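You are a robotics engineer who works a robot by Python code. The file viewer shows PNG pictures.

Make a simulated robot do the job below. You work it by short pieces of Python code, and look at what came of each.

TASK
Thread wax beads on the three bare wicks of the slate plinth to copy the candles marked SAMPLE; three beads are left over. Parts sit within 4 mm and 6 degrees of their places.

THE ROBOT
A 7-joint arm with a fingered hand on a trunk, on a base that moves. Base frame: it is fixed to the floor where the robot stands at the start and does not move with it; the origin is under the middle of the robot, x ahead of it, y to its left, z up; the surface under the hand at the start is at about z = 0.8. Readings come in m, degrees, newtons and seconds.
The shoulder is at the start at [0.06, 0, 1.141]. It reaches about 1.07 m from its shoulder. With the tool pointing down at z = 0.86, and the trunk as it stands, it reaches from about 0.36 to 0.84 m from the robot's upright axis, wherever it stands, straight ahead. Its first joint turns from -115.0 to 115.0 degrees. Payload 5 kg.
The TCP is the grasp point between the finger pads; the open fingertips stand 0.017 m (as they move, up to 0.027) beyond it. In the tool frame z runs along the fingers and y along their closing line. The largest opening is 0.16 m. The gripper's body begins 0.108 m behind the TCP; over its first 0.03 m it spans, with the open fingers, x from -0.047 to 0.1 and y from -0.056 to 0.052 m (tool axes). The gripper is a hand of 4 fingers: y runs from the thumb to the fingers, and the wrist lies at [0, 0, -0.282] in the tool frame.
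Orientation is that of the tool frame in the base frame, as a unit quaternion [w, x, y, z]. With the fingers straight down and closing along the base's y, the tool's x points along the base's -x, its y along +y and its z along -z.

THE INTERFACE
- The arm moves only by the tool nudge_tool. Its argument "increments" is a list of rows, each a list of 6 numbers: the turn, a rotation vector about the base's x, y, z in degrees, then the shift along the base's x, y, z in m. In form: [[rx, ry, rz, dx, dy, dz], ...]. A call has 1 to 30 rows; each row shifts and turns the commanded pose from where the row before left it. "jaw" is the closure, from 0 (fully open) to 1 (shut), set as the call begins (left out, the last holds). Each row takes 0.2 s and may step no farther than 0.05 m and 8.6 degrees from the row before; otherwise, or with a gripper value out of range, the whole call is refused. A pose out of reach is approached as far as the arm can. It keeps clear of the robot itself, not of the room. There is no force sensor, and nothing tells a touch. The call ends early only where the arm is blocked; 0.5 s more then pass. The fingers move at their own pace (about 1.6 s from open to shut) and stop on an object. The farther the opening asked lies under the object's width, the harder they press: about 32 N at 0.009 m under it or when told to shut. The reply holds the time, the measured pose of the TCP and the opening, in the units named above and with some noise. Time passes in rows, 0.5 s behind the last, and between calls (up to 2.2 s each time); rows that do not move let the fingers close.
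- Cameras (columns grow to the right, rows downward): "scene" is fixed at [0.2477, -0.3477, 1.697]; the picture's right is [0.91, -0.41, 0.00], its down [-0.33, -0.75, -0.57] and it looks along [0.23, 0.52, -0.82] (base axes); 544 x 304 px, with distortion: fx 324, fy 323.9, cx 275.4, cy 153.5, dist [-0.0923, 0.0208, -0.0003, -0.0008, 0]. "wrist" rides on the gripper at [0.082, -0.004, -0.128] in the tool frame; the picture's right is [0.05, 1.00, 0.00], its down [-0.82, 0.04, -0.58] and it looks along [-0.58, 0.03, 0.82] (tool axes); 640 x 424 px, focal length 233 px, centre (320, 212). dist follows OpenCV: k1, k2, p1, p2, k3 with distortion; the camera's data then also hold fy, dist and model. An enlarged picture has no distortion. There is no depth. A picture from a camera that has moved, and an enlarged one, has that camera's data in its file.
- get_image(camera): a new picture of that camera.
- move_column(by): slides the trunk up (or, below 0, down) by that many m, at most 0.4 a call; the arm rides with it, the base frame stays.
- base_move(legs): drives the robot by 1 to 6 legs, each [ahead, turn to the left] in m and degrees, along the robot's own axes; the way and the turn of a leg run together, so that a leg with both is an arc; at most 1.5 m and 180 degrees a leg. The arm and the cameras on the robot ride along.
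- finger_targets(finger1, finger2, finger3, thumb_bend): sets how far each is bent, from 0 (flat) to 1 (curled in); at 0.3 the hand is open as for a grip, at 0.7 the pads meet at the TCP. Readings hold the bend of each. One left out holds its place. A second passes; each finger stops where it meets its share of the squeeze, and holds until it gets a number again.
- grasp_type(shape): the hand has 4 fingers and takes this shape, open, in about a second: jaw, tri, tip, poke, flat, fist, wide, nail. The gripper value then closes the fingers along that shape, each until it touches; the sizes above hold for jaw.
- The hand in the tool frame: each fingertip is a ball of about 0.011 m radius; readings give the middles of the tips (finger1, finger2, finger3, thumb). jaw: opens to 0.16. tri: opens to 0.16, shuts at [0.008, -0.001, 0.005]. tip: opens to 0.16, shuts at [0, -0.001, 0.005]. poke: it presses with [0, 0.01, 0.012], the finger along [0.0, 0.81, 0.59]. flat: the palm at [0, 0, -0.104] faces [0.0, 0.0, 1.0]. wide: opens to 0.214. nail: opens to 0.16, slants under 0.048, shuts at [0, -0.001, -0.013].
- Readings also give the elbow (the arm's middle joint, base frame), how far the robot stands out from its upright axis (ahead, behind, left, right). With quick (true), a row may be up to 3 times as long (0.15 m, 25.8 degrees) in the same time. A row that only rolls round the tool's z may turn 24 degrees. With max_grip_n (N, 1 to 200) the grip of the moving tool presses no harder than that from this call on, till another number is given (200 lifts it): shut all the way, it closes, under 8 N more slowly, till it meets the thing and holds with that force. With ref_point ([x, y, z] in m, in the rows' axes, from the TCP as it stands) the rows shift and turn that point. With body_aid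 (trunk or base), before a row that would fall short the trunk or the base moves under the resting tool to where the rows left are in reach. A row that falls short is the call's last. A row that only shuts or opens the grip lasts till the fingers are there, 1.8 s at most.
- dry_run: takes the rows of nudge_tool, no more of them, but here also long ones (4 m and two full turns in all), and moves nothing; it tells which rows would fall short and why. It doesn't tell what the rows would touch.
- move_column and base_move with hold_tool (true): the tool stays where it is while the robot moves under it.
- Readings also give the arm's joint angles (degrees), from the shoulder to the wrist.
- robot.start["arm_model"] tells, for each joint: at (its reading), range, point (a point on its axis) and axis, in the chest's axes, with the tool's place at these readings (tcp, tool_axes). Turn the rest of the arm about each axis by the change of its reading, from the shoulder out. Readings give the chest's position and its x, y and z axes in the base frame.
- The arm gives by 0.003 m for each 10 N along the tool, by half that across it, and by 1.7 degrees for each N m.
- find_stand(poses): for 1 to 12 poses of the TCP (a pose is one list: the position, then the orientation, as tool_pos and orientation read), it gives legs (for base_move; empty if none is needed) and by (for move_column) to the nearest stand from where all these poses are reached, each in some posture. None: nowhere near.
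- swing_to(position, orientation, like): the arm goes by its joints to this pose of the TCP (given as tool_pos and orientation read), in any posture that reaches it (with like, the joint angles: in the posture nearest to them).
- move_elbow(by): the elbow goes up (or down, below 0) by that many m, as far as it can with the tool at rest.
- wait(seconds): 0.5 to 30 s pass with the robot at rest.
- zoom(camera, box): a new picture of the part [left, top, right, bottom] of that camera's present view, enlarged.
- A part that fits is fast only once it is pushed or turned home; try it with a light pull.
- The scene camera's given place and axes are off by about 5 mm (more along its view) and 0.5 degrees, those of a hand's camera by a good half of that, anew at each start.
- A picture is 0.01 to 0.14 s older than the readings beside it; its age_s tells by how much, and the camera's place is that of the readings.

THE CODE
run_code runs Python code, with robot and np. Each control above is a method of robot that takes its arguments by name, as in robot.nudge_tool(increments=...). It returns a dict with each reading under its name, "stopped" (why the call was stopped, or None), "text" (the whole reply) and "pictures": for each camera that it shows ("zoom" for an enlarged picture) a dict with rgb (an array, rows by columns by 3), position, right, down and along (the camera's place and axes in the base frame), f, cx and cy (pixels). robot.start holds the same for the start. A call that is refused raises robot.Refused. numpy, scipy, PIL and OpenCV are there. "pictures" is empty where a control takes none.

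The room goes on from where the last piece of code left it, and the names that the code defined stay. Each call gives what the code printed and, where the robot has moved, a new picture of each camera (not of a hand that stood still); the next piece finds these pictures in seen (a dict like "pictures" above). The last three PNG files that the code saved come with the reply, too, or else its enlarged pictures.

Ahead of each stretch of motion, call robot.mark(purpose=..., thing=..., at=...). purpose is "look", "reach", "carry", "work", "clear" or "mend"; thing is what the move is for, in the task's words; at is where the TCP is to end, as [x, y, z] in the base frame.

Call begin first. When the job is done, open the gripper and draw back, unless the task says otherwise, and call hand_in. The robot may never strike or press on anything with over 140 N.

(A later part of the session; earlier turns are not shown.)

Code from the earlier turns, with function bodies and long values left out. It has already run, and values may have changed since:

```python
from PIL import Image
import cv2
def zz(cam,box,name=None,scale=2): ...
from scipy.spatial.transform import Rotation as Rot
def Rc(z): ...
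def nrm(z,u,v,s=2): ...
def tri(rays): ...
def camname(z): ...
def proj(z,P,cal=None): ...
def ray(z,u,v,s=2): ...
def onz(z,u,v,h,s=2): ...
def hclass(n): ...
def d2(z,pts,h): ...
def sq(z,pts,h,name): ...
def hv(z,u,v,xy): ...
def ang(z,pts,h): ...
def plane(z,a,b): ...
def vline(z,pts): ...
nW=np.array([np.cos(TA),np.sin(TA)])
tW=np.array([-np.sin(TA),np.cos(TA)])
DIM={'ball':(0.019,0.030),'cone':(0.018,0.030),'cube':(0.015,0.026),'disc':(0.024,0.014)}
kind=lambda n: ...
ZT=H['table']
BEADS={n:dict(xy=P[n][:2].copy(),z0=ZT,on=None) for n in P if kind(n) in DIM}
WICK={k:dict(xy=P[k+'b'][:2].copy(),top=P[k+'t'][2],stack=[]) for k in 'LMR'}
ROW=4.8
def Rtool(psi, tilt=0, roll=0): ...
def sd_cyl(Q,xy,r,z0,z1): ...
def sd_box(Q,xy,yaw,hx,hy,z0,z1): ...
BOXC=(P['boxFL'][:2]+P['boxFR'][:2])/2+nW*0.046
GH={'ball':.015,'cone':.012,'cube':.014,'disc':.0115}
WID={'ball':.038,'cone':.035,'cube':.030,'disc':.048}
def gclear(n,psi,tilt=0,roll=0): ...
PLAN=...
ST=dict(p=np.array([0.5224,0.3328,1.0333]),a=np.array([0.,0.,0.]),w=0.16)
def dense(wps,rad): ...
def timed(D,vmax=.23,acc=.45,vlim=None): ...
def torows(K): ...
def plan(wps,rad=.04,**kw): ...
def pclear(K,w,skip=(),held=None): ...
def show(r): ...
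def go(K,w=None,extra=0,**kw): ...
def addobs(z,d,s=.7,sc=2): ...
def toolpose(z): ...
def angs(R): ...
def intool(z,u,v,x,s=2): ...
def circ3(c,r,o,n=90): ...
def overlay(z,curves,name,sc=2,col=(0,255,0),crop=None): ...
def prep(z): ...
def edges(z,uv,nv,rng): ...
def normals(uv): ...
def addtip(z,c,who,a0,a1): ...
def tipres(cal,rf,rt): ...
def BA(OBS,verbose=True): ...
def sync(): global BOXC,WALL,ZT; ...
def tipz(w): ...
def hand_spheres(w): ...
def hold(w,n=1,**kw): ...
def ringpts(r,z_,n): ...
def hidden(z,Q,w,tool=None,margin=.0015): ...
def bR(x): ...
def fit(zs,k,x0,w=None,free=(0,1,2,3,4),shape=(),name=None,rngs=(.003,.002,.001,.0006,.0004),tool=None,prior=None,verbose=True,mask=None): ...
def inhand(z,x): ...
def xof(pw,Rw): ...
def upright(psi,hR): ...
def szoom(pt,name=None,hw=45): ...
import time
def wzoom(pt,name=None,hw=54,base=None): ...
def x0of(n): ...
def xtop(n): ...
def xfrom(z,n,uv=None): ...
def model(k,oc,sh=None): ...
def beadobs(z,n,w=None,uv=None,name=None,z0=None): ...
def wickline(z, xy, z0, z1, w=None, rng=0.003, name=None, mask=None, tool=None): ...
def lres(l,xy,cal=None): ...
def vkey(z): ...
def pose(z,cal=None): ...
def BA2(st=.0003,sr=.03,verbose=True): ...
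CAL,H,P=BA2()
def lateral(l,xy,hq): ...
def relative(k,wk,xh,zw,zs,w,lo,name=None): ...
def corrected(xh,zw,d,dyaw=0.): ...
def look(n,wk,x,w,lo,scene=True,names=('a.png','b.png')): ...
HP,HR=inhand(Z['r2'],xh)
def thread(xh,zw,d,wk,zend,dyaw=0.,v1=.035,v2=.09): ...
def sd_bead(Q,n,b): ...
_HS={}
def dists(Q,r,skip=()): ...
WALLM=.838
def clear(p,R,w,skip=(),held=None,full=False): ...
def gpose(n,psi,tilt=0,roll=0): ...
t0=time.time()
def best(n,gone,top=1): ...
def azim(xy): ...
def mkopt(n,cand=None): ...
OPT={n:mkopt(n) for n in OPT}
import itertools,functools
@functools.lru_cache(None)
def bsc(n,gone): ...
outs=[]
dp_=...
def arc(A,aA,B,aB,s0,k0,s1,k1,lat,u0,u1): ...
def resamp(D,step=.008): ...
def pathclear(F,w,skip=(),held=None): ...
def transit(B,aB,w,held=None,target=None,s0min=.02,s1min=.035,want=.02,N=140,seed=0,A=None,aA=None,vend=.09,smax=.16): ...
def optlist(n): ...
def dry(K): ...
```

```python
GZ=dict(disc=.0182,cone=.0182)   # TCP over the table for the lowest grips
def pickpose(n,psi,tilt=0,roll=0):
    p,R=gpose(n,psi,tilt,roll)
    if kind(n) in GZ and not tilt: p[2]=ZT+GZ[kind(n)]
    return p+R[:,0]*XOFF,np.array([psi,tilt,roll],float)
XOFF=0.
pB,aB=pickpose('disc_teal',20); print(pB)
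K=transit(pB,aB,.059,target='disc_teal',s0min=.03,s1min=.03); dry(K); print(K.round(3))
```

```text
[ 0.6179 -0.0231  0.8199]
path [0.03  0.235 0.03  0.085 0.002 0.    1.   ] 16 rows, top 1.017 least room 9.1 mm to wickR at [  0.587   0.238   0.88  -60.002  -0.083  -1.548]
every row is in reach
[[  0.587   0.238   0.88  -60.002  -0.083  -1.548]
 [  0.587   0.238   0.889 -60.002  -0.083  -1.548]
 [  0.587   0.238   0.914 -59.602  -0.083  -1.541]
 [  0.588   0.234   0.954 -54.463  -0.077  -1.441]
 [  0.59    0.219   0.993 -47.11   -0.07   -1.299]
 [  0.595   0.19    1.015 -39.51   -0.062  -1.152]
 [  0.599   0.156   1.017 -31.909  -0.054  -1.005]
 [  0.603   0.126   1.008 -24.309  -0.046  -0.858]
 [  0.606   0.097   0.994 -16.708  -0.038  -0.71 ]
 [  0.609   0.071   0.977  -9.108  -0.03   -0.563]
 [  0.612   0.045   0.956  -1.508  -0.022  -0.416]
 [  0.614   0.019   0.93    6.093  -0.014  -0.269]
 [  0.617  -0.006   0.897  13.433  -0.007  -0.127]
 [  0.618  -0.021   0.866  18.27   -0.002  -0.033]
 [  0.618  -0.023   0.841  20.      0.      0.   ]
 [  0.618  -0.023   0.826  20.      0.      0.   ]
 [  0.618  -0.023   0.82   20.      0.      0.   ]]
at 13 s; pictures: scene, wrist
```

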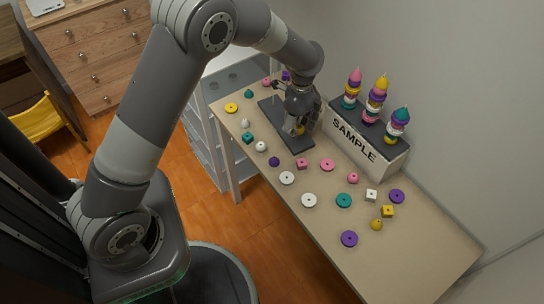

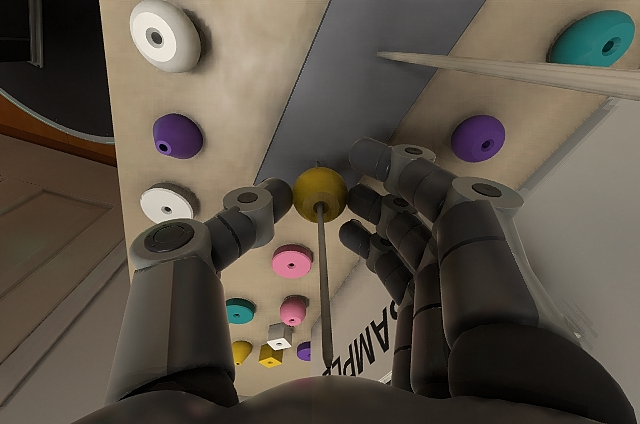

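```python
def fl(p): return [round(float(v),4) for v in p]
def say(n): c,=n.split('_')[1:]; return c.rstrip('12')+' '+kind(n)+' bead'
def show(r): print('t',r['time'],r['stopped'],'tool',r['tool_pos'],'w',r['gripper_width'],'tips',[t[1:] for t in r['fingertips']],'J',r['joint angles'])
def sheet(ims,name):
    h=max(i.shape[0] for i in ims); Image.fromarray(np.concatenate([np.pad(i,((0,h-i.shape[0]),(0,0),(0,0))) for i in ims],1)).save(name)
def atgrasp(n,w):
    k=kind(n); z=zz('wrist',[240,140,400,246]); tp,tR=toolpose(z); x=x0of(n); x[:3]+=tp-ST['p']
    x,_=fit(z,k,x,w=w,free=(0,1,2,5) if k=='cube' else (0,1,2),verbose=False)
    hp,hR=inhand(z,x); print('bead in the open hand (mm)',(hp*1e3).round(2),'foot at (command frame)',ST['p']+Rtool(*ST['a'])@hp,'map',BEADS[n]['xy'],'yaw',np.degrees(x[5]).round(1))
    return hp,hR,ov(z,k,x,w)
def ov(z,k,x,w,tool=None):
    R=bR(x); Pm,Tm,V=model(k,R.T@(pose(z)[0]-x[:3])); Q=x[:3]+Pm@R.T; V=V&~hidden(z,Q,w,tool); im=z['rgb'].copy()
    if im.mean()<70: im=(255*(im/255.)**.7).astype(np.uint8)
    for u,v in proj(z,Q[V])[::2]: cv2.circle(im,(int(u*16),int(v*16)),10,(0,255,0),-1,cv2.LINE_AA,4)
    return im
robot.mark(purpose='clear',thing='yellow ball bead',at=fl(ST['p']))
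r=hold(.059)
robot.mark(purpose='reach',thing='teal disc bead',at=fl(pB))
r=go(K)
HP,HR,im=atgrasp('disc_teal',.059)
sheet([im,szoom(np.r_[WICK['R']['xy'],.86])['rgb']],'a.png')
```

```text
t 14.2 None tool [0.5894, 0.2386, 0.8804] w 0.0584 tips [[0.0396, 0.0076], [0.0396, 0.0053], [0.0403, 0.0078], [-0.0417, 0.0038]] J [-21.6, 38.4, 3.5, 98.0, -16.0, 48.8, -16.1]
cmd [ 0.6179 -0.0231  0.8199] [20.  0.  0.] 16 rows
t 17.8 None tool [0.6165, -0.0224, 0.8192] w 0.0585 tips [[0.0396, 0.0076], [0.0396, 0.0053], [0.04, 0.0059], [-0.0417, 0.0038]] J [13.4, 44.2, 14.2, 100.7, -27.2, 43.0, -111.3]
bead in the open hand (mm) [ 0.92  0.6  17.19] foot at (command frame) [ 0.6168 -0.0229  0.8027] map [ 0.6181 -0.0236] yaw 0.0
at 18 s; pictures: scene, wrist, a.png
```

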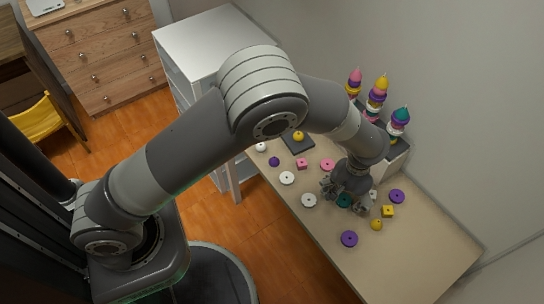

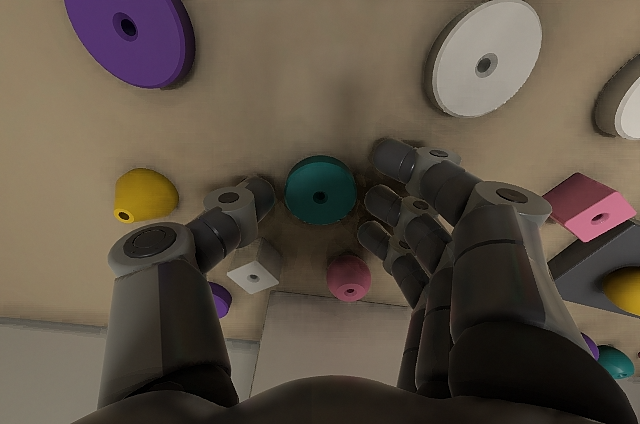

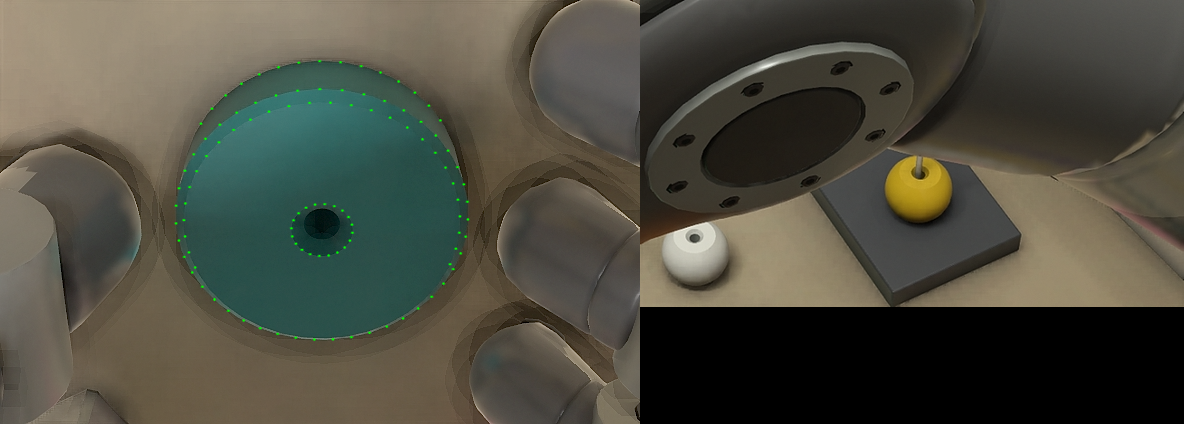

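```python
def pinch(n,under=.005,force=10):
    global HP,HR
    k=kind(n); w=WID[k]-under; r=hold(w,max_grip_n=force)
    z=zz('wrist',[240,140,400,246]); tp,tR=toolpose(z)
    x,_=fit(z,k,xof(tp+tR@HP,tR@HR),w=w,free=(0,1,2,3,4,5) if k=='cube' else (0,1,2,3,4),verbose=False)
    HP,HR=inhand(z,x); print('held at (mm)',(HP*1e3).round(2),'lean about tool x,y',np.degrees(tR.T@np.r_[x[3:5],0])[:2].round(2),'yaw',np.degrees(x[5]).round(1))
    return ov(z,k,x,w)
im=pinch('disc_teal'); sheet([im],'a.png')
```

```text
t 19.3 None tool [0.6164, -0.0224, 0.8196] w 0.0425 tips [[0.0287, 0.0048], [0.0343, 0.0062], [0.0279, 0.0051], [-0.0322, 0.0031]] J [13.5, 44.1, 14.2, 100.7, -27.2, 43.0, -111.3]
held at (mm) [ 0.78  2.48 16.88] lean about tool x,y [1.54 0.14] yaw -0.0
at 19 s; pictures: scene, wrist, a.png
```

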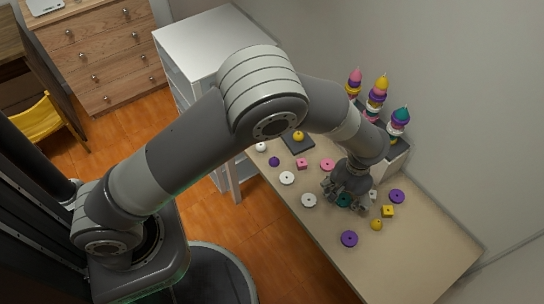

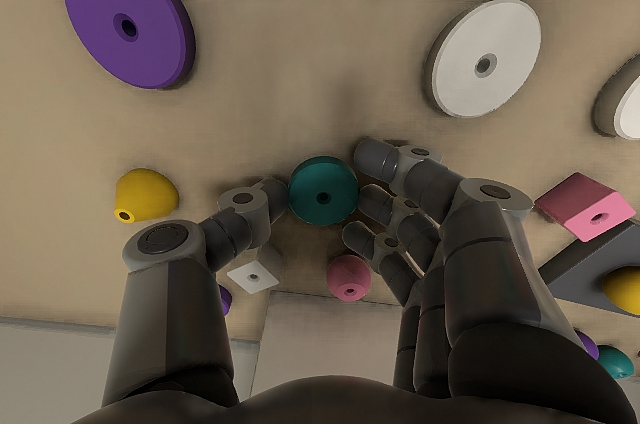

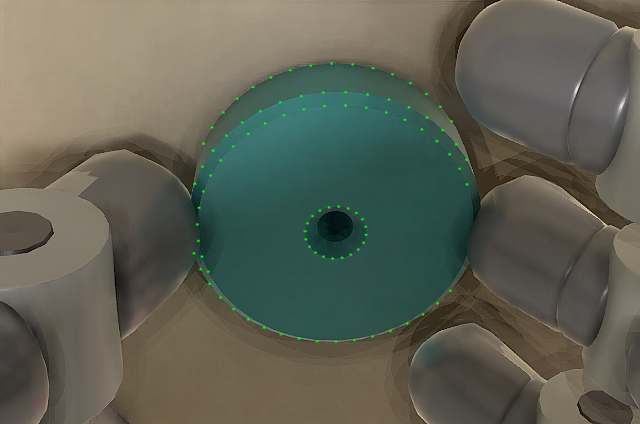

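```python
def seat(wk): return H['pl']+sum(DIM[kind(s)][1] for s in WICK[wk]['stack'])
def zlow(wk,a):
    # TCP height at which the bead is let go: just over its seat, or with the palm 9 mm over the tip
    return max(seat(wk)+.0015-(Rtool(*a)@HP)[2],WICK[wk]['top']-.095)
def placeroom(wk,a,w,zend=None):
    R=Rtool(*a); p=np.r_[WICK[wk]['xy'],0]-(R@HP)*[1,1,0]; z0=zlow(wk,a) if zend is None else zend
    D=clear(np.array([p+[0,0,z] for z in np.arange(z0,WICK[wk]['top']+.04,.012)]),R,w,skip=(wk,CUR)+tuple(WICK[wk]['stack']),full=True); k=min(D,key=D.get); return round(D[k]*1e3),k
def carry(n,wk,a,gap=.012,**kw):
    global CUR
    CUR=n; a=np.array(a,float); B=np.r_[WICK[wk]['xy']+WOFF[wk],WICK[wk]['top']+gap]-Rtool(*a)@(HP+SETTLE)
    print('room at the wick',placeroom(wk,a,WID[kind(n)]+.012))
    return transit(B,a,ST['w'],held=n,s0min=.03,s1min=.004,vend=.07,**kw)
SETTLE=np.array([0,-.0015,.001]); WOFF={k:np.zeros(2) for k in 'LMR'}
def look(n,wk,scene=True):
    global HP,HR
    k=kind(n); w=ST['w']; z2=zz('wrist',[240,140,400,246]); z1=zz('wrist',[225,85,415,211]); tp,tR=toolpose(z2)
    xh,_=fit(z2,k,xof(tp+tR@HP,tR@HR),w=w,free=(0,1,2,3,4,5) if k=='cube' else (0,1,2,3,4)); HP,HR=inhand(z2,xh)
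    zs=szoom(xh[:3]-[0,0,.015]); fc=ST['p']+Rtool(*ST['a'])@HP
    print(' reading-cmd',((tp-ST['p'])*1e3).round(1),'in hand',(HP*1e3).round(2),'foot over tip %.1f'%((fc[2]-WICK[wk]['top'])*1e3),'by command:',((WICK[wk]['xy']-fc[:2])*1e3).round(2))
    d=relative(k,wk,xh,z1,zs if scene else None,w,seat(wk)+.012,None)
    ims=[ov(z2,k,xh,w),zs['rgb']]
    if scene: ims[1]=ov(zs,k,fit(zs,k,xh,w=w,free=(0,1),tool=(tp,tR),rngs=(.003,.0015,.001),verbose=False)[0],w,(tp,tR))
    sheet(ims,'a.png'); print(' wick in the command frame - map',((fc[:2]+d-WICK[wk]['xy'])*1e3).round(2))
    xh=xh.copy(); return xh,z2,d
K=carry('disc_teal','L',[-55,0,0]); print(K.round(3)); dry(K)
```

```text
room at the wick (29, 'wickM')
path [0.03  0.175 0.014 0.091 0.    0.    1.   ] 17 rows, top 1.056 least room 13.0 mm to wickL at [  0.573   0.413   1.005 -55.      0.      0.   ]
[[  0.618  -0.023   0.82   20.      0.      0.   ]
 [  0.618  -0.023   0.829  20.      0.      0.   ]
 [  0.618  -0.023   0.855  19.648   0.      0.   ]
 [  0.617  -0.013   0.895  16.045   0.      0.   ]
 [  0.614   0.011   0.931  10.975   0.      0.   ]
 [  0.611   0.043   0.961   4.906   0.      0.   ]
 [  0.607   0.08    0.986  -1.917   0.      0.   ]
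 [  0.603   0.119   1.006  -9.251   0.      0.   ]
 [  0.599   0.16    1.023 -16.85    0.      0.   ]
 [  0.595   0.202   1.036 -24.469   0.      0.   ]
 [  0.591   0.245   1.046 -31.865   0.      0.   ]
 [  0.586   0.288   1.053 -38.793   0.      0.   ]
 [  0.582   0.332   1.056 -45.007   0.      0.   ]
 [  0.578   0.373   1.052 -49.881   0.      0.   ]
 [  0.575   0.401   1.041 -52.917   0.      0.   ]
 [  0.574   0.413   1.024 -54.601   0.      0.   ]
 [  0.573   0.413   1.011 -55.      0.      0.   ]
 [  0.573   0.413   1.005 -55.      0.      0.   ]]
every row is in reach
at 19 s; pictures: scene, wrist
```

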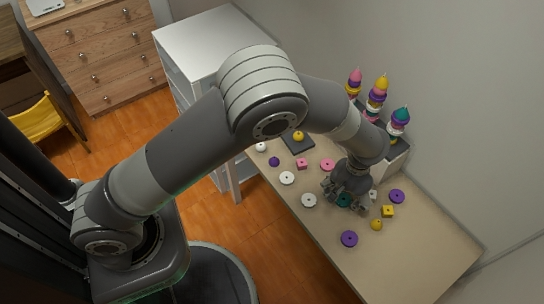

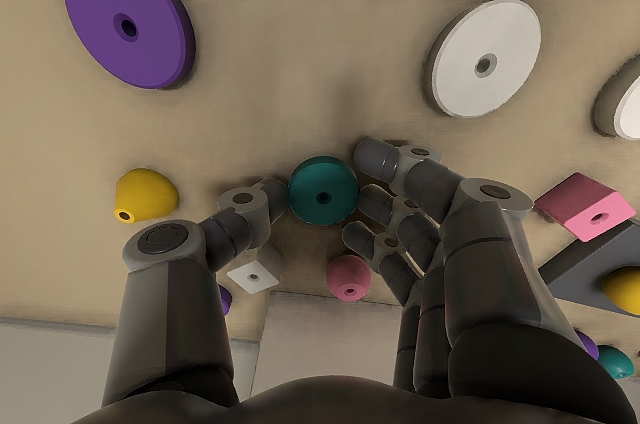

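```python
def endat(wk,K): return fl([K[-1,0],K[-1,1],zlow(wk,K[-1,3:])])
robot.mark(purpose='carry',thing='teal disc bead',at=endat('L',K))
r=go(K)
xh,zw,d=look('disc_teal','L')
```

```text
cmd [0.5735 0.4133 1.0048] [-55.   0.   0.] 17 rows
t 23.2 None tool [0.5723, 0.4139, 1.0047] w 0.0426 tips [[0.0301, 0.0069], [0.0346, 0.0077], [0.0309, 0.0061], [-0.0342, 0.0038]] J [-33.6, 41.2, 8.7, 72.5, -28.6, 79.0, -14.7]
disc foot [0.5743 0.4159 0.9869] tilt rx,ry [-1.15  0.6 ] yaw -75.1 med px 0.12 n 181 []
 reading-cmd [-0.   1.7  0.3] in hand [ 0.3   1.21 18.24] foot over tip 11.6 by command: [-0.47  0.26]
 wrist: wick-bead -0.98 mm along [0.7904 0.6126] (map -1.21) n 26 slope 0.1
 scene: wick-bead -0.21 mm along [-0.9178  0.3971] (map -0.16) n 27 bead shift [-0.4109 -0.3557]
 both: [-0.2973 -1.2216] map: [-0.4417 -1.4126]
 wick in the command frame - map [ 0.17 -1.48]
at 23 s; pictures: scene, wrist, a.png
```

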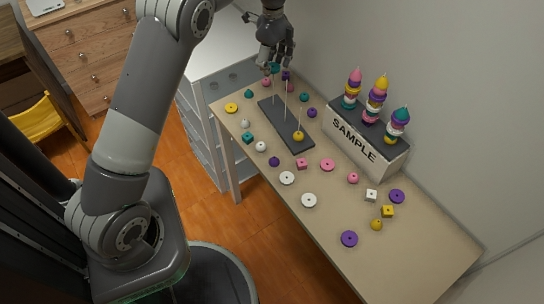

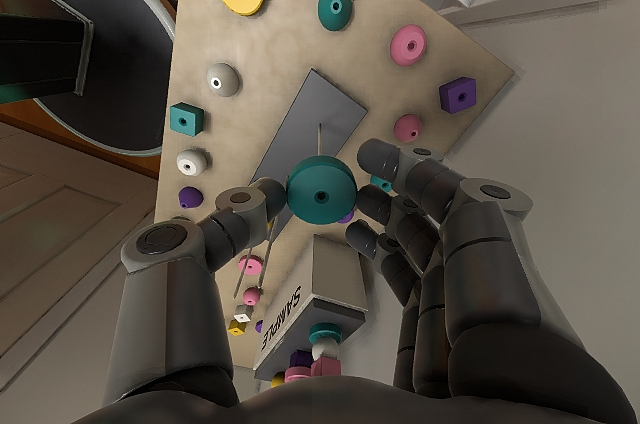

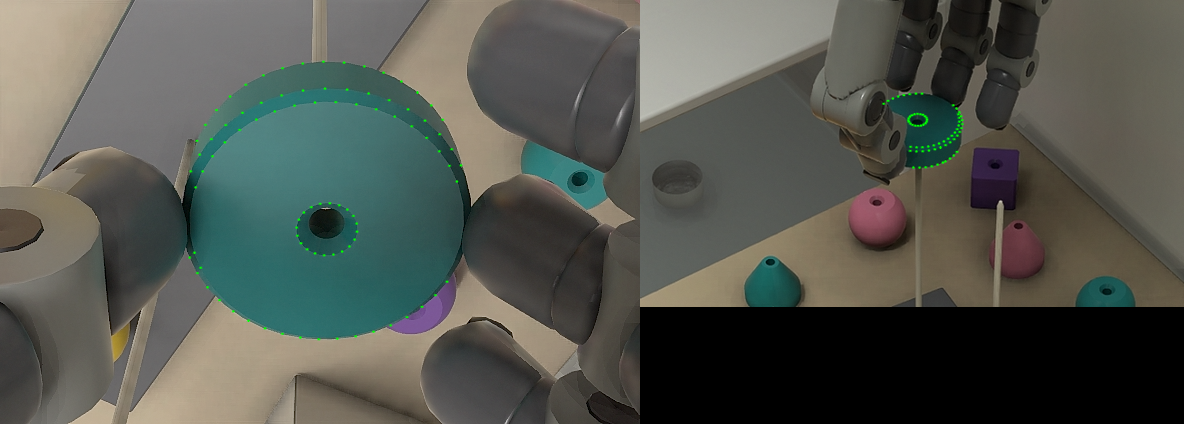

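```python
def survey(names,ba=True):
    global CAL,H,P
    wb=robot.get_image(camera='wrist')['pictures']['wrist']; o,R=pose(wb); tp,tR=toolpose(wb)
    for n in names:
        if BEADS[n]['on'] is not None or n==CUR: continue
        c=P[n]; u,v=proj(wb,c)[0]
        if (c-o)@R[:,2]<.05 or not(30<u<610 and 25<v<370): continue
        ring=np.r_[[c],circ3(c-[0,0,.01],.024,o,12)]; dd=ring-o; dd/=np.linalg.norm(dd,axis=1)[:,None]
        if hidden(wb,ring,ST['w']).any() or (np.linalg.norm(np.cross(tp+tR@[0,0,.008]-o,dd),axis=1)<.026).any(): continue
        z=wzoom(c,base=wb); x=beadobs(z,n); print(n,'seen - map',((x[:3]-np.r_[c[:2],ZT])*1e3).round(1),np.degrees(x[5]).round(1))
    if ba:
        CAL,H,P=BA2(st=.0006,sr=.05,verbose=False); print({k:round(float(v),4) for k,v in H.items()},(CAL['wrist'][:3]*1e3).round(2),np.degrees(CAL['wrist'][3:]).round(3)); sync()
survey(['cube_purple','cone_pink','ball_pink1','cone_teal','cone_white','cube_teal','ball_white'],ba=False)
zend=zlow('L',ST['a']); K=thread(xh,zw,d,'L',zend); print(K[:,2].round(4))
r=go(K)
def check(n,wk):
    k=kind(n); z=zz('wrist',[240,140,400,246]); tp,tR=toolpose(z)
    x,_=fit(z,k,xof(tp+tR@HP,tR@HR),w=ST['w'],free=(0,1,2,3,4,5) if k=='cube' else (0,1,2,3,4),verbose=False); hp,hR=inhand(z,x)
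    print('moved in the pinch (mm)',((hp-HP)*1e3).round(2),'lean',np.degrees(x[3:5]).round(1),'yaw',np.degrees(x[5]).round(1),'foot over seat %.1f'%(((ST['p']+Rtool(*ST['a'])@hp)[2]-seat(wk))*1e3))
    sheet([ov(z,k,x,ST['w']),szoom(x[:3]+[0,0,.02],hw=60)['rgb']],'a.png'); return x
x=check('disc_teal','L')
```

```text
cube_purple seen - map [0.8 0.2 0.9] -28.3
ball_pink1 seen - map [ 0.9  0.3 -0.1] 0.0
cone_white seen - map [ 0.7 -0.3 -0.2] 0.0
cube_teal seen - map [1.2 0.3 0.9] 19.3
ball_white seen - map [ 1.  -0.3  0. ] 0.0
[1.0048 1.0001 0.9934 0.9867 0.9765 0.9595 0.9421 0.9248 0.9074 0.8927 0.8835 0.88  ]
cmd [0.573  0.4117 0.88  ] [-54.994   -0.5961  -1.1513] 11 rows
t 25.9 None tool [0.5732, 0.4114, 0.8796] w 0.0426 tips [[0.0301, 0.0069], [0.0346, 0.0077], [0.0309, 0.0061], [-0.0342, 0.0038]] J [-32.7, 48.8, 9.0, 78.8, -24.0, 60.8, -8.0]
moved in the pinch (mm) [ 0.17 -0.01  0.03] lean [0.3 0.3] yaw -75.2 foot over seat 44.6
at 26 s; pictures: scene, wrist, a.png
```

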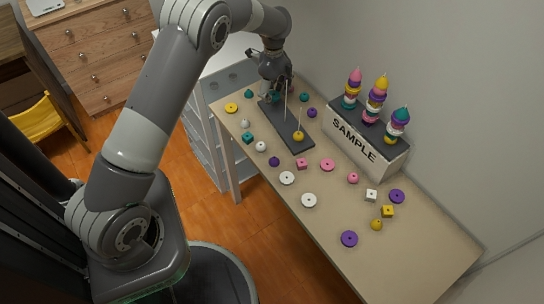

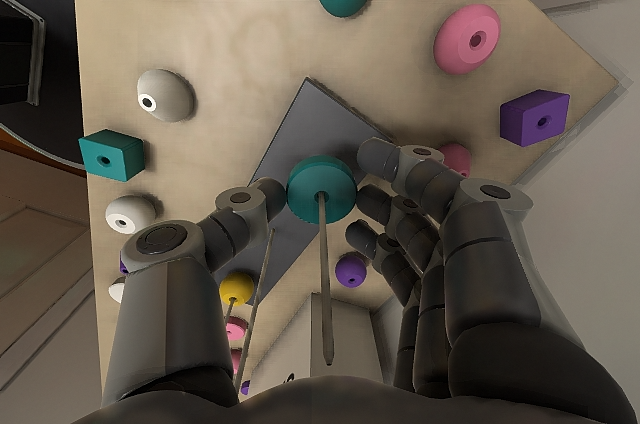

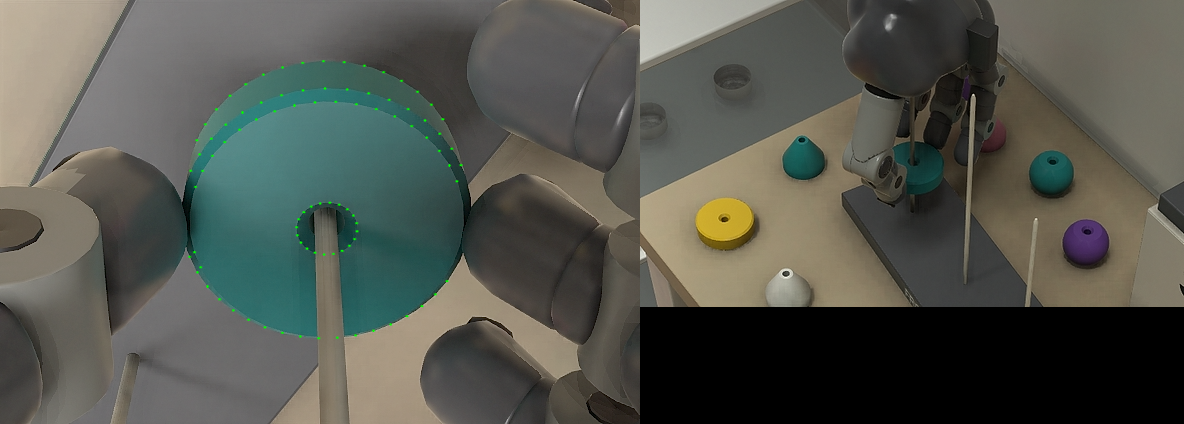

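```python
survey(['cube_purple','ball_pink1','cone_white','ball_purple','cube_teal'])
def placed(n,wk,yaw=None):
    BEADS[n].update(on=wk,xy=WICK[wk]['xy'].copy(),z0=seat(wk)); WICK[wk]['stack'].append(n)
    if kind(n)=='cube': BEADS[n]['yaw']=ROW
placed('disc_teal','L'); print(WICK)
optlist('ball_white')
```

```text
cube_purple seen - map [ 0.3 -1.3 -0.7] -28.4
ball_pink1 seen - map [ 0.2 -1.  -1.2] 0.0
cone_white seen - map [-0.3 -1.3 -1.3] 0.0
ball_purple seen - map [-0.  -1.5 -0.9] 0.0
cube_teal seen - map [ 0.1 -0.7 -0.6] 19.2
{'table': 0.8016, 'pl': 0.8171, 'tLR': 0.975, 'Mt': 1.0149, 'ball': 0.8316, 'cone': 0.8316, 'cube': 0.8276, 'disc': 0.8156} [-0.23 -0.13  1.38] [-0.025  0.091 -0.128]
wall 0.839121508903163 table back 0.8295239152303028 0.832606929398675
{'L': {'xy': array([0.5738, 0.4146]), 'top': np.float64(0.9749542827891223), 'stack': ['disc_teal']}, 'M': {'xy': array([0.581 , 0.3266]), 'top': np.float64(1.0149089675202556), 'stack': []}, 'R': {'xy': array([0.5885, 0.2386]), 'top': np.float64(0.9749542827891223), 'stack': ['ball_yellow']}}
ball_white tilt 0 -230:6 -225:3 -220:1 -105:3 -100:5 -95:8 -90:12 -85:16 -80:20 -75:19 -70:17 -65:16 -60:13 -55:9 -50:5 -45:1
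ball_white tilt 10 -230:6 -225:3 -115:2 -110:4 -105:7 -100:9 -95:12 -90:16 -85:19 -80:22 -75:24 -70:21 -65:17 -60:13 -55:9 -50:5 -45:1
ball_white tilt -10 -230:10 -225:7 -220:5 -215:3 -210:2 -205:1 -105:2 -100:5 -95:8 -90:12 -85:16 -80:19 -75:16 -70:14 -65:13 -60:12 -55:9 -50:5 -45:1
at 26 s; pictures: 100_zoom.png, 101_zoom.png, 102_zoom.png
```

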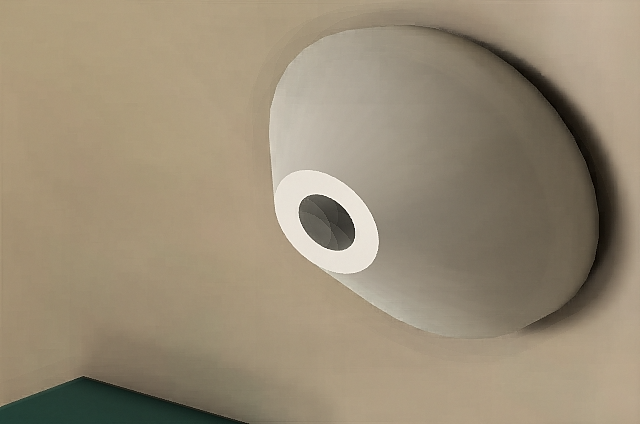

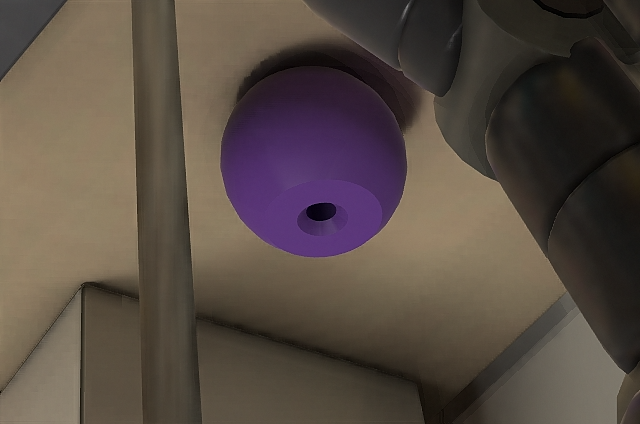

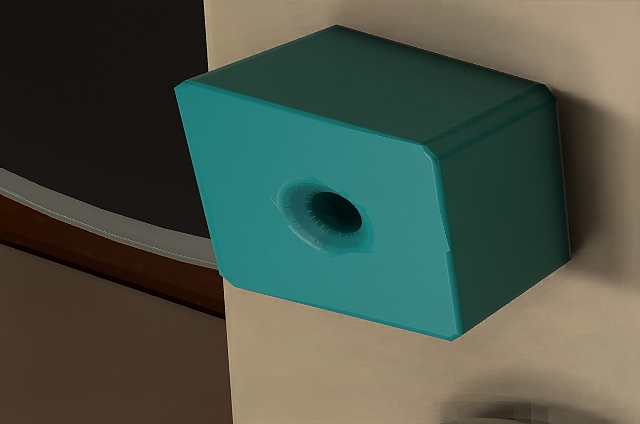

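```python
for n,a in dict(cube_teal=19.25,cube_pink=-10.8,cube_yellow=-25.4,cube_white=-37.4,cube_purple=-28.3).items(): BEADS[n]['yaw']=a
def quietdry(K):
    r=robot.dry_run(increments=torows(K)[:30]); ok='every row is in reach' in r['text']
    if not ok: print(r['text'])
    return ok
def nextpick(n,psi,tilt=0,w=.056,wopen=None,minroom=.006,auto=True,dp=(0,0,0),**kw):
    global HP,HR,CUR
    prev=CUR; pB,aB=pickpose(n,psi,tilt); pB=pB+dp
    K=transit(pB,aB,max(w,wopen or 0) if kw.pop('wide',False) else w,target=n,s0min=.03,s1min=.03,**kw)
    assert pathclear(resamp(K,.005),w,(n,))[0].min()>minroom and len(K)<=31 and quietdry(K)
    robot.mark(purpose='clear',thing=say(prev),at=fl(ST['p'])); hold(wopen or w)
    robot.mark(purpose='reach',thing=say(n),at=fl(pB)); go(K,w=w if wopen else None); CUR=n
    HP,HR,im=atgrasp(n,w); ims=[im]; c=HP+HR[:,2]*(-.005+HP[2])
    if auto and abs(c[0])<.003 and abs(c[1])<.003: ims.append(pinch(n))
    else: print('NOT PINCHED',c)
    sheet(ims,'a.png')
nextpick('ball_white',-75)
```

```text
path [ 0.097  0.09   0.061  0.075 -0.038  0.174  0.932] 13 rows, top 1.010 least room 9.2 mm to wickL at [  0.573   0.412   0.88  -54.994  -0.596  -1.151]
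t 27.1 None tool [0.5733, 0.4114, 0.8799] w 0.0553 tips [[0.0398, 0.0068], [0.0395, 0.0065], [0.0382, 0.0069], [-0.0401, 0.0038]] J [-32.7, 48.8, 9.0, 78.8, -24.0, 60.8, -8.0]
cmd [0.4616 0.2584 0.8226] [-75.   0.   0.] 13 rows
t 30.1 None tool [0.462, 0.2579, 0.8222] w 0.0557 tips [[0.0398, 0.0068], [0.0386, 0.0057], [0.0382, 0.0069], [-0.0401, 0.0038]] J [-30.4, 35.7, 2.7, 116.2, -11.7, 32.7, 12.3]
bead in the open hand (mm) [ 0.78 -0.98 20.27] foot at (command frame) [0.4605 0.2589 0.8024] map [0.4611 0.2583] yaw 0.0
t 31.4 None tool [0.4619, 0.258, 0.8227] w 0.0324 tips [[0.0257, 0.0062], [0.0286, 0.007], [0.0245, 0.006], [-0.0267, 0.0047]] J [-30.4, 35.7, 2.7, 116.2, -11.7, 32.7, 12.3]
held at (mm) [ 0.75  1.53 20.58] lean about tool x,y [1.19 0.  ] yaw 0.1
at 31 s; pictures: scene, wrist, a.png
```

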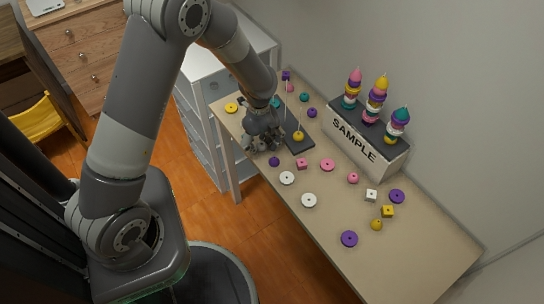

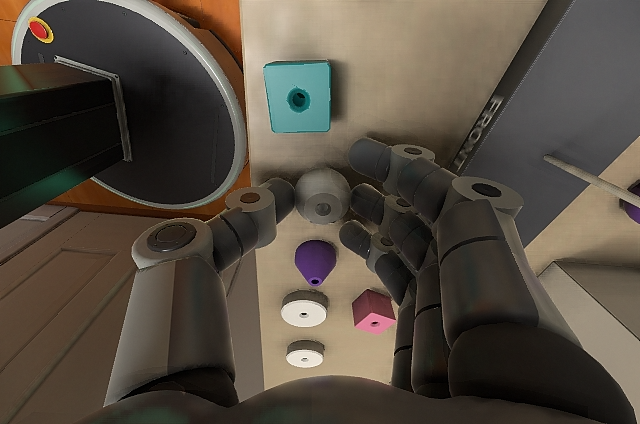

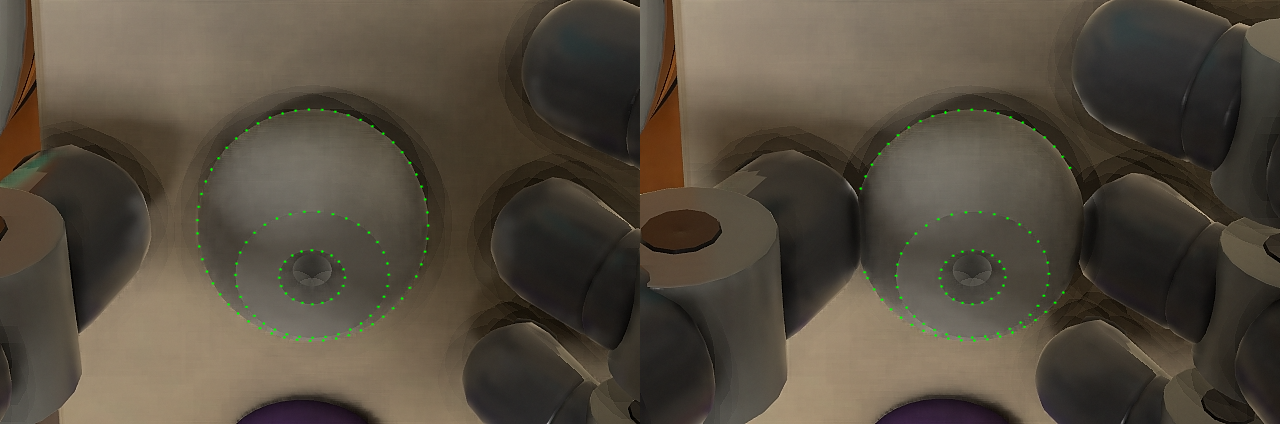

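```python
WOFF['L']=np.array([.0002,-.0012])
def bring(n,wk,a,minroom=.006,**kw):
    K=carry(n,wk,a,**kw)
    assert pathclear(resamp(K,.005),ST['w'],(),n)[0].min()>minroom and len(K)<=31 and quietdry(K)
    robot.mark(purpose='carry',thing=say(n),at=endat(wk,K)); go(K)
    return look(n,wk)
xh,zw,d=bring('ball_white','L',[-68,0,0])
```

```text
room at the wick (23, 'wickM')
path [0.043 0.09  0.004 0.049 0.039 0.202 0.967] 12 rows, top 1.025 least room 13.0 mm to wickL at [  0.574   0.413   1.009 -68.      0.      0.   ]
cmd [0.5742 0.4127 1.0085] [-68.   0.   0.] 12 rows
t 34.3 None tool [0.5738, 0.4138, 1.0088] w 0.0322 tips [[0.0261, 0.0067], [0.0286, 0.007], [0.0264, 0.0059], [-0.0293, 0.0043]] J [-35.8, 40.8, 4.8, 72.4, -25.7, 79.1, -3.4]
ball foot [0.575  0.4137 0.9864] tilt rx,ry [0.23 0.96] yaw 6.9 med px 0.12 n 191 []
 reading-cmd [ 0.1 -0.4 -0.8] in hand [ 1.    1.14 21.33] foot over tip 12.2 by command: [-1.14  0.56]
 wrist: wick-bead -1.66 mm along [0.9071 0.421 ] (map -0.74) n 34 slope 0.5
 scene: wick-bead 1.44 mm along [-0.9176  0.3975] (map 1.50) n 34 bead shift [0.8106 1.785 ]
 both: [-1.6937 -0.2868] map: [-1.2443  0.9127]
 wick in the command frame - map [-0.55 -0.85]
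at 34 s; pictures: scene, wrist, a.png
```

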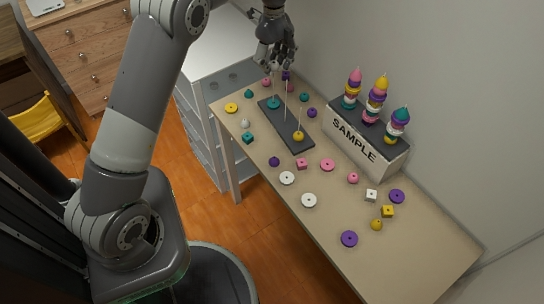

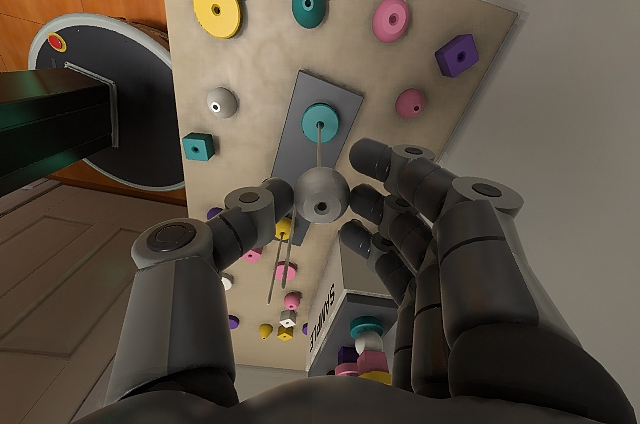

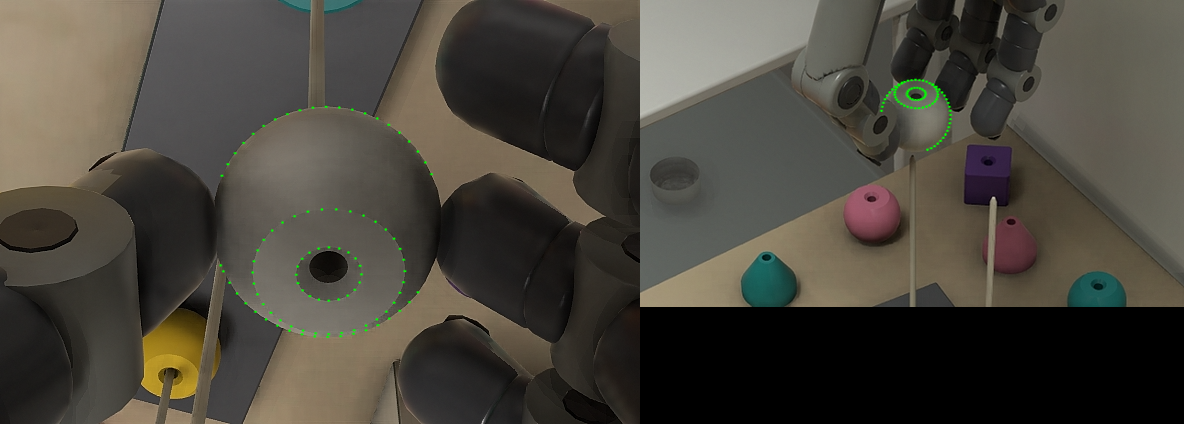

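```python
def down(n,wk,xh,zw,d,dyaw=0.,zend=None):
    p1,a1=corrected(xh,zw,d,dyaw); xh=xh.copy(); xh[2]=(ST['p']+Rtool(*ST['a'])@HP)[2]
    zend=zlow(wk,a1) if zend is None else zend
    gap=xh[2]-WICK[wk]['top']; zin=p1[2]-gap
    K=plan([(p1-[0,0,max(gap-.004,gap*.5)],a1),(np.r_[p1[:2],zend],a1)],rad=.002,vmax=.10,vlim=lambda x:.035 if x[2]>zin-.008 else .10,acc=.25)
    c,ks=pathclear(resamp(K,.005),ST['w'],(wk,n)+tuple(WICK[wk]['stack'])); print('room %.1f'%(c.min()*1e3),ks[c.argmin()]); assert c.min()>.002
    go(K); return check(n,wk)
x=down('ball_white','L',xh,zw,d)
placed('ball_white','L'); optlist('cube_teal')
```

```text
room 21.7 wickM
cmd [0.5722 0.4125 0.88  ] [-68.004    0.5699  -0.8091] 11 rows
t 36.8 None tool [0.5705, 0.4131, 0.8796] w 0.0322 tips [[0.0261, 0.0067], [0.0286, 0.007], [0.0264, 0.0059], [-0.0293, 0.0043]] J [-36.3, 48.9, 4.7, 78.2, -22.1, 61.5, 4.3]
moved in the pinch (mm) [ 0.07 -0.01  0.03] lean [-0.1 -0.1] yaw 7.1 foot over seat 27.5
cube_teal tilt 0 -181:6 -176:8 -171:10 -166:13 -161:16 -156:19 -151:21 -146:24 -141:26 -91:13 -86:9 -81:6 -76:4 -71:2 -66:1 -1:2 39:1 89:32 94:35 99:35
cube_teal tilt 7 -181:6 -176:7 -171:9 -166:12 -161:16 -156:19 -151:21 -146:24 -141:26 -91:13 -86:10 -81:7 -76:4 -71:1 -1:4 4:1 29:2 34:3 39:3 89:32 94:35 99:35
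cube_teal tilt 14 -181:5 -176:3 -171:6 -166:12 -161:16 -156:20 -151:23 -146:25 -141:27 -91:14 -86:10 -81:7 -76:5 -71:2 -1:6 4:4 9:3 14:3 19:4 24:5 29:6 34:7 39:8 89:35 94:38 99:35
cube_teal tilt -7 -181:8 -176:10 -171:13 -166:15 -161:17 -156:19 -151:21 -146:24 -141:27 -91:15 -86:12 -81:9 -76:7 -71:5 -66:3 -61:2 -56:2 -1:2 89:32 94:35 99:34
cube_teal tilt -14 -181:11 -176:14 -171:15 -166:17 -161:19 -156:21 -151:23 -146:25 -141:28 -91:19 -86:16 -81:13 -76:11 -71:9 -66:7 -61:7 -56:6 -51:5 -1:3 89:32 94:36 99:34
at 37 s; pictures: scene, wrist, a.png
```

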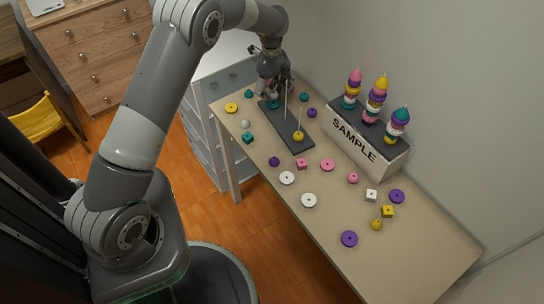

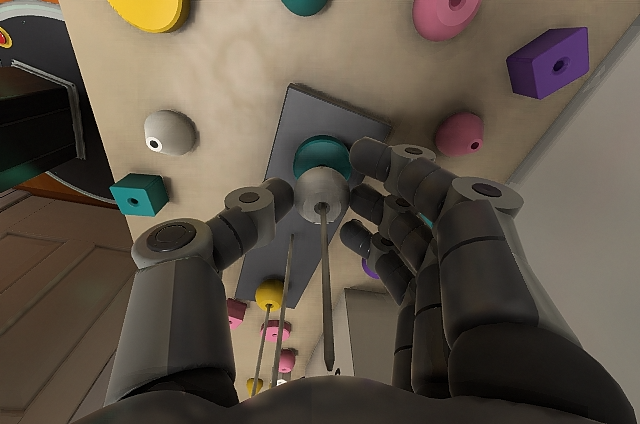

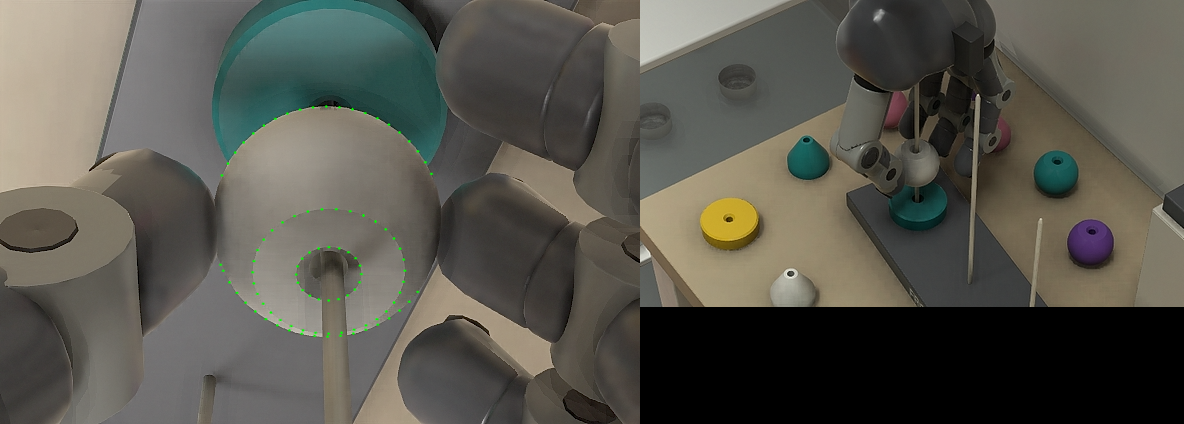

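```python
HPs,CURs=HP.copy(),CUR
for t in(0,-7,-10,-12,-14):
    p,R=gpose('cube_teal',-70.75,t); HP=R.T@(np.r_[BEADS['cube_teal']['xy'],ZT]-p); CUR='cube_teal'
    print(t,clear(p+np.outer([0,.015,.03,.05,.08,.12],[0,0,1]),R,.046,skip=('cube_teal',)),placeroom('R',[-85.2,t,0],.048),zlow('R',[-85.2,t,0]),seat('R')-(R@HP)[2])
HP,CUR=HPs,CURs
```

```text
0 (np.float64(0.001589854155971718), 'cone_white') (-16, 'wickM') 0.8799542827891224 0.867070845347427
-7 (np.float64(0.004394658299325916), 'cone_white') (-1, 'wickM') 0.8799542827891224 0.868689656407788
-10 (np.float64(0.00613947901628307), 'cone_white') (6, 'wickM') 0.8799542827891224 0.8702043294424959
-12 (np.float64(0.007334138152945426), 'cone_white') (12, 'wickM') 0.8799542827891224 0.8711989340756288
-14 (np.float64(0.008552271710770646), 'cone_white') (17, 'wickM') 0.8799542827891224 0.872179980846797
at 37 s; pictures: none, as the robot has not moved
```

```python
nextpick('cube_teal',-70.75,tilt=-14,w=.046,dp=(0,0,.0008))
```

```text
path [ 0.1    0.07   0.03   0.154 -0.009  0.383  0.768] 13 rows, top 1.013 least room 9.0 mm to cone_white at [  0.435   0.312   0.828 -70.75  -14.      0.   ]
t 38.0 None tool [0.5706, 0.4132, 0.88] w 0.0444 tips [[0.0331, 0.0073], [0.0332, 0.0071], [0.0338, 0.0066], [-0.035, 0.0038]] J [-36.3, 48.8, 4.7, 78.3, -22.1, 61.4, 4.3]
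cmd [0.435  0.3116 0.8275] [-70.75 -14.     0.  ] 13 rows
t 41.1 None tool [0.4358, 0.3106, 0.8276] w 0.0448 tips [[0.0324, 0.006], [0.0332, 0.0071], [0.0338, 0.0066], [-0.0363, 0.0036]] J [-20.3, 36.1, 13.5, 118.0, 6.4, 28.2, -7.5]
bead in the open hand (mm) [-4.86 -0.84 24.49] foot at (command frame) [0.4338 0.3125 0.8026] map [0.4341 0.3126] yaw 19.1
t 42.3 None tool [0.4359, 0.3107, 0.8279] w 0.0272 tips [[0.0204, 0.0051], [0.0235, 0.0064], [0.0198, 0.0054], [-0.0252, 0.0037]] J [-20.3, 36.0, 13.5, 118.0, 6.4, 28.2, -7.5]
held at (mm) [-5.4   0.86 24.69] lean about tool x,y [0.98 1.22] yaw 20.3
at 42 s; pictures: scene, wrist, a.png
```

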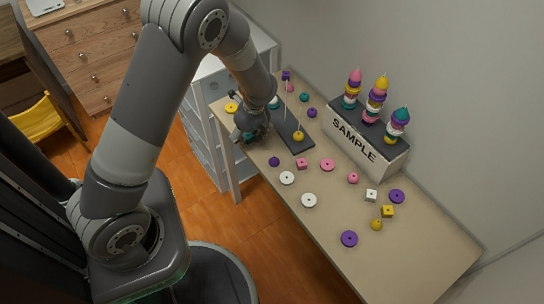

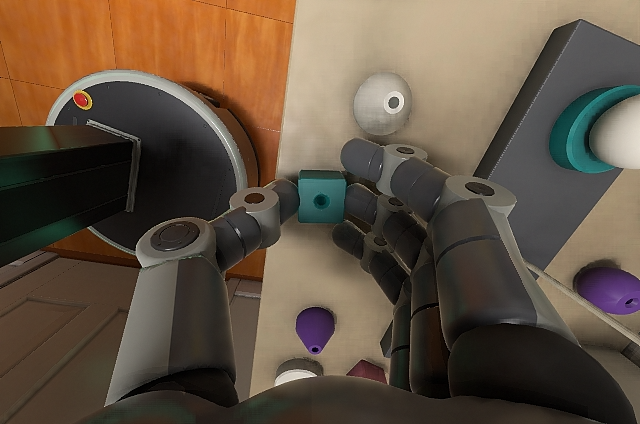

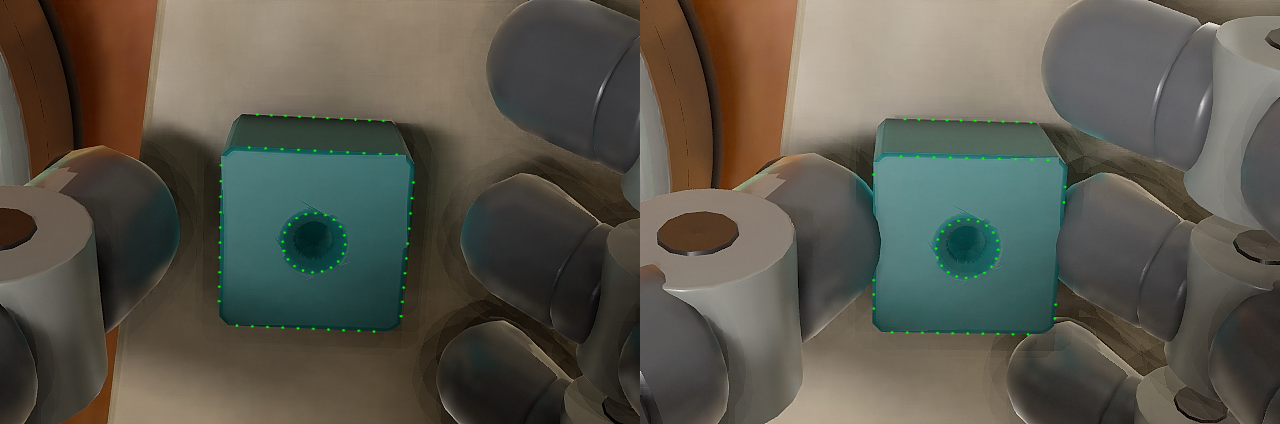

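```python
xh,zw,d=bring('cube_teal','R',[-85.8,-14,0])
Image.fromarray(cv2.resize(ov(zw,'cube',xh,ST['w'])[70:370,170:470],None,fx=3,fy=3,interpolation=cv2.INTER_CUBIC)).save('b.png')
```

```text
room at the wick (17, 'wickM')
path [ 0.03   0.081  0.004  0.055 -0.012  0.095  0.965] 11 rows, top 1.029 least room 11.7 mm to cone_white at [  0.435   0.312   0.828 -70.75  -14.      0.   ]
cmd [0.5893 0.2377 1.0132] [-85.8 -14.    0. ] 11 rows
t 45.0 None tool [0.5881, 0.2384, 1.0129] w 0.0257 tips [[0.0215, 0.0063], [0.0237, 0.007], [0.0202, 0.0063], [-0.0255, 0.0037]] J [-12.2, 27.3, 7.1, 96.0, -4.5, 63.7, -10.4]
cube foot [0.5899 0.2398 0.9853] tilt rx,ry [1.38 0.78] yaw 4.5 med px 0.34 n 113 []
 reading-cmd [ 0.7  1.3 -1.2] in hand [-5.53  0.07 26.08] foot over tip 11.6 by command: [-0.71 -0.02]
Traceback (most recent call last):
  File "code46", line 7, in bring
    return look(n,wk)
  File "code41", line 21, in look
    d=relative(k,wk,xh,z1,zs if scene else None,w,seat(wk)+.012,None)
  File "code32", line 15, in relative
    l=wickline(zw,xy,lo,top-.007,w=w,mask=free_of_bead(zw)); e,s,sl=lateral(l,xy,top); A.append(e); b.append(s-e@xh[:2])
                                                                    ~~~~~~~^^^^^^^^^^
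  File "code32", line 6, in lateral
    c=np.polyfit(l['h'][g]-hq,s[g],1) if np.ptp(l['h'][g])>.04 else [0,med]
                                         ~~~~~~^^^^^^^^^^^
ValueError: zero-size array to reduction operation maximum which has no identity
at 45 s; pictures: scene, wrist, 129_zoom.png, 130_zoom.png, 131_zoom.png
```

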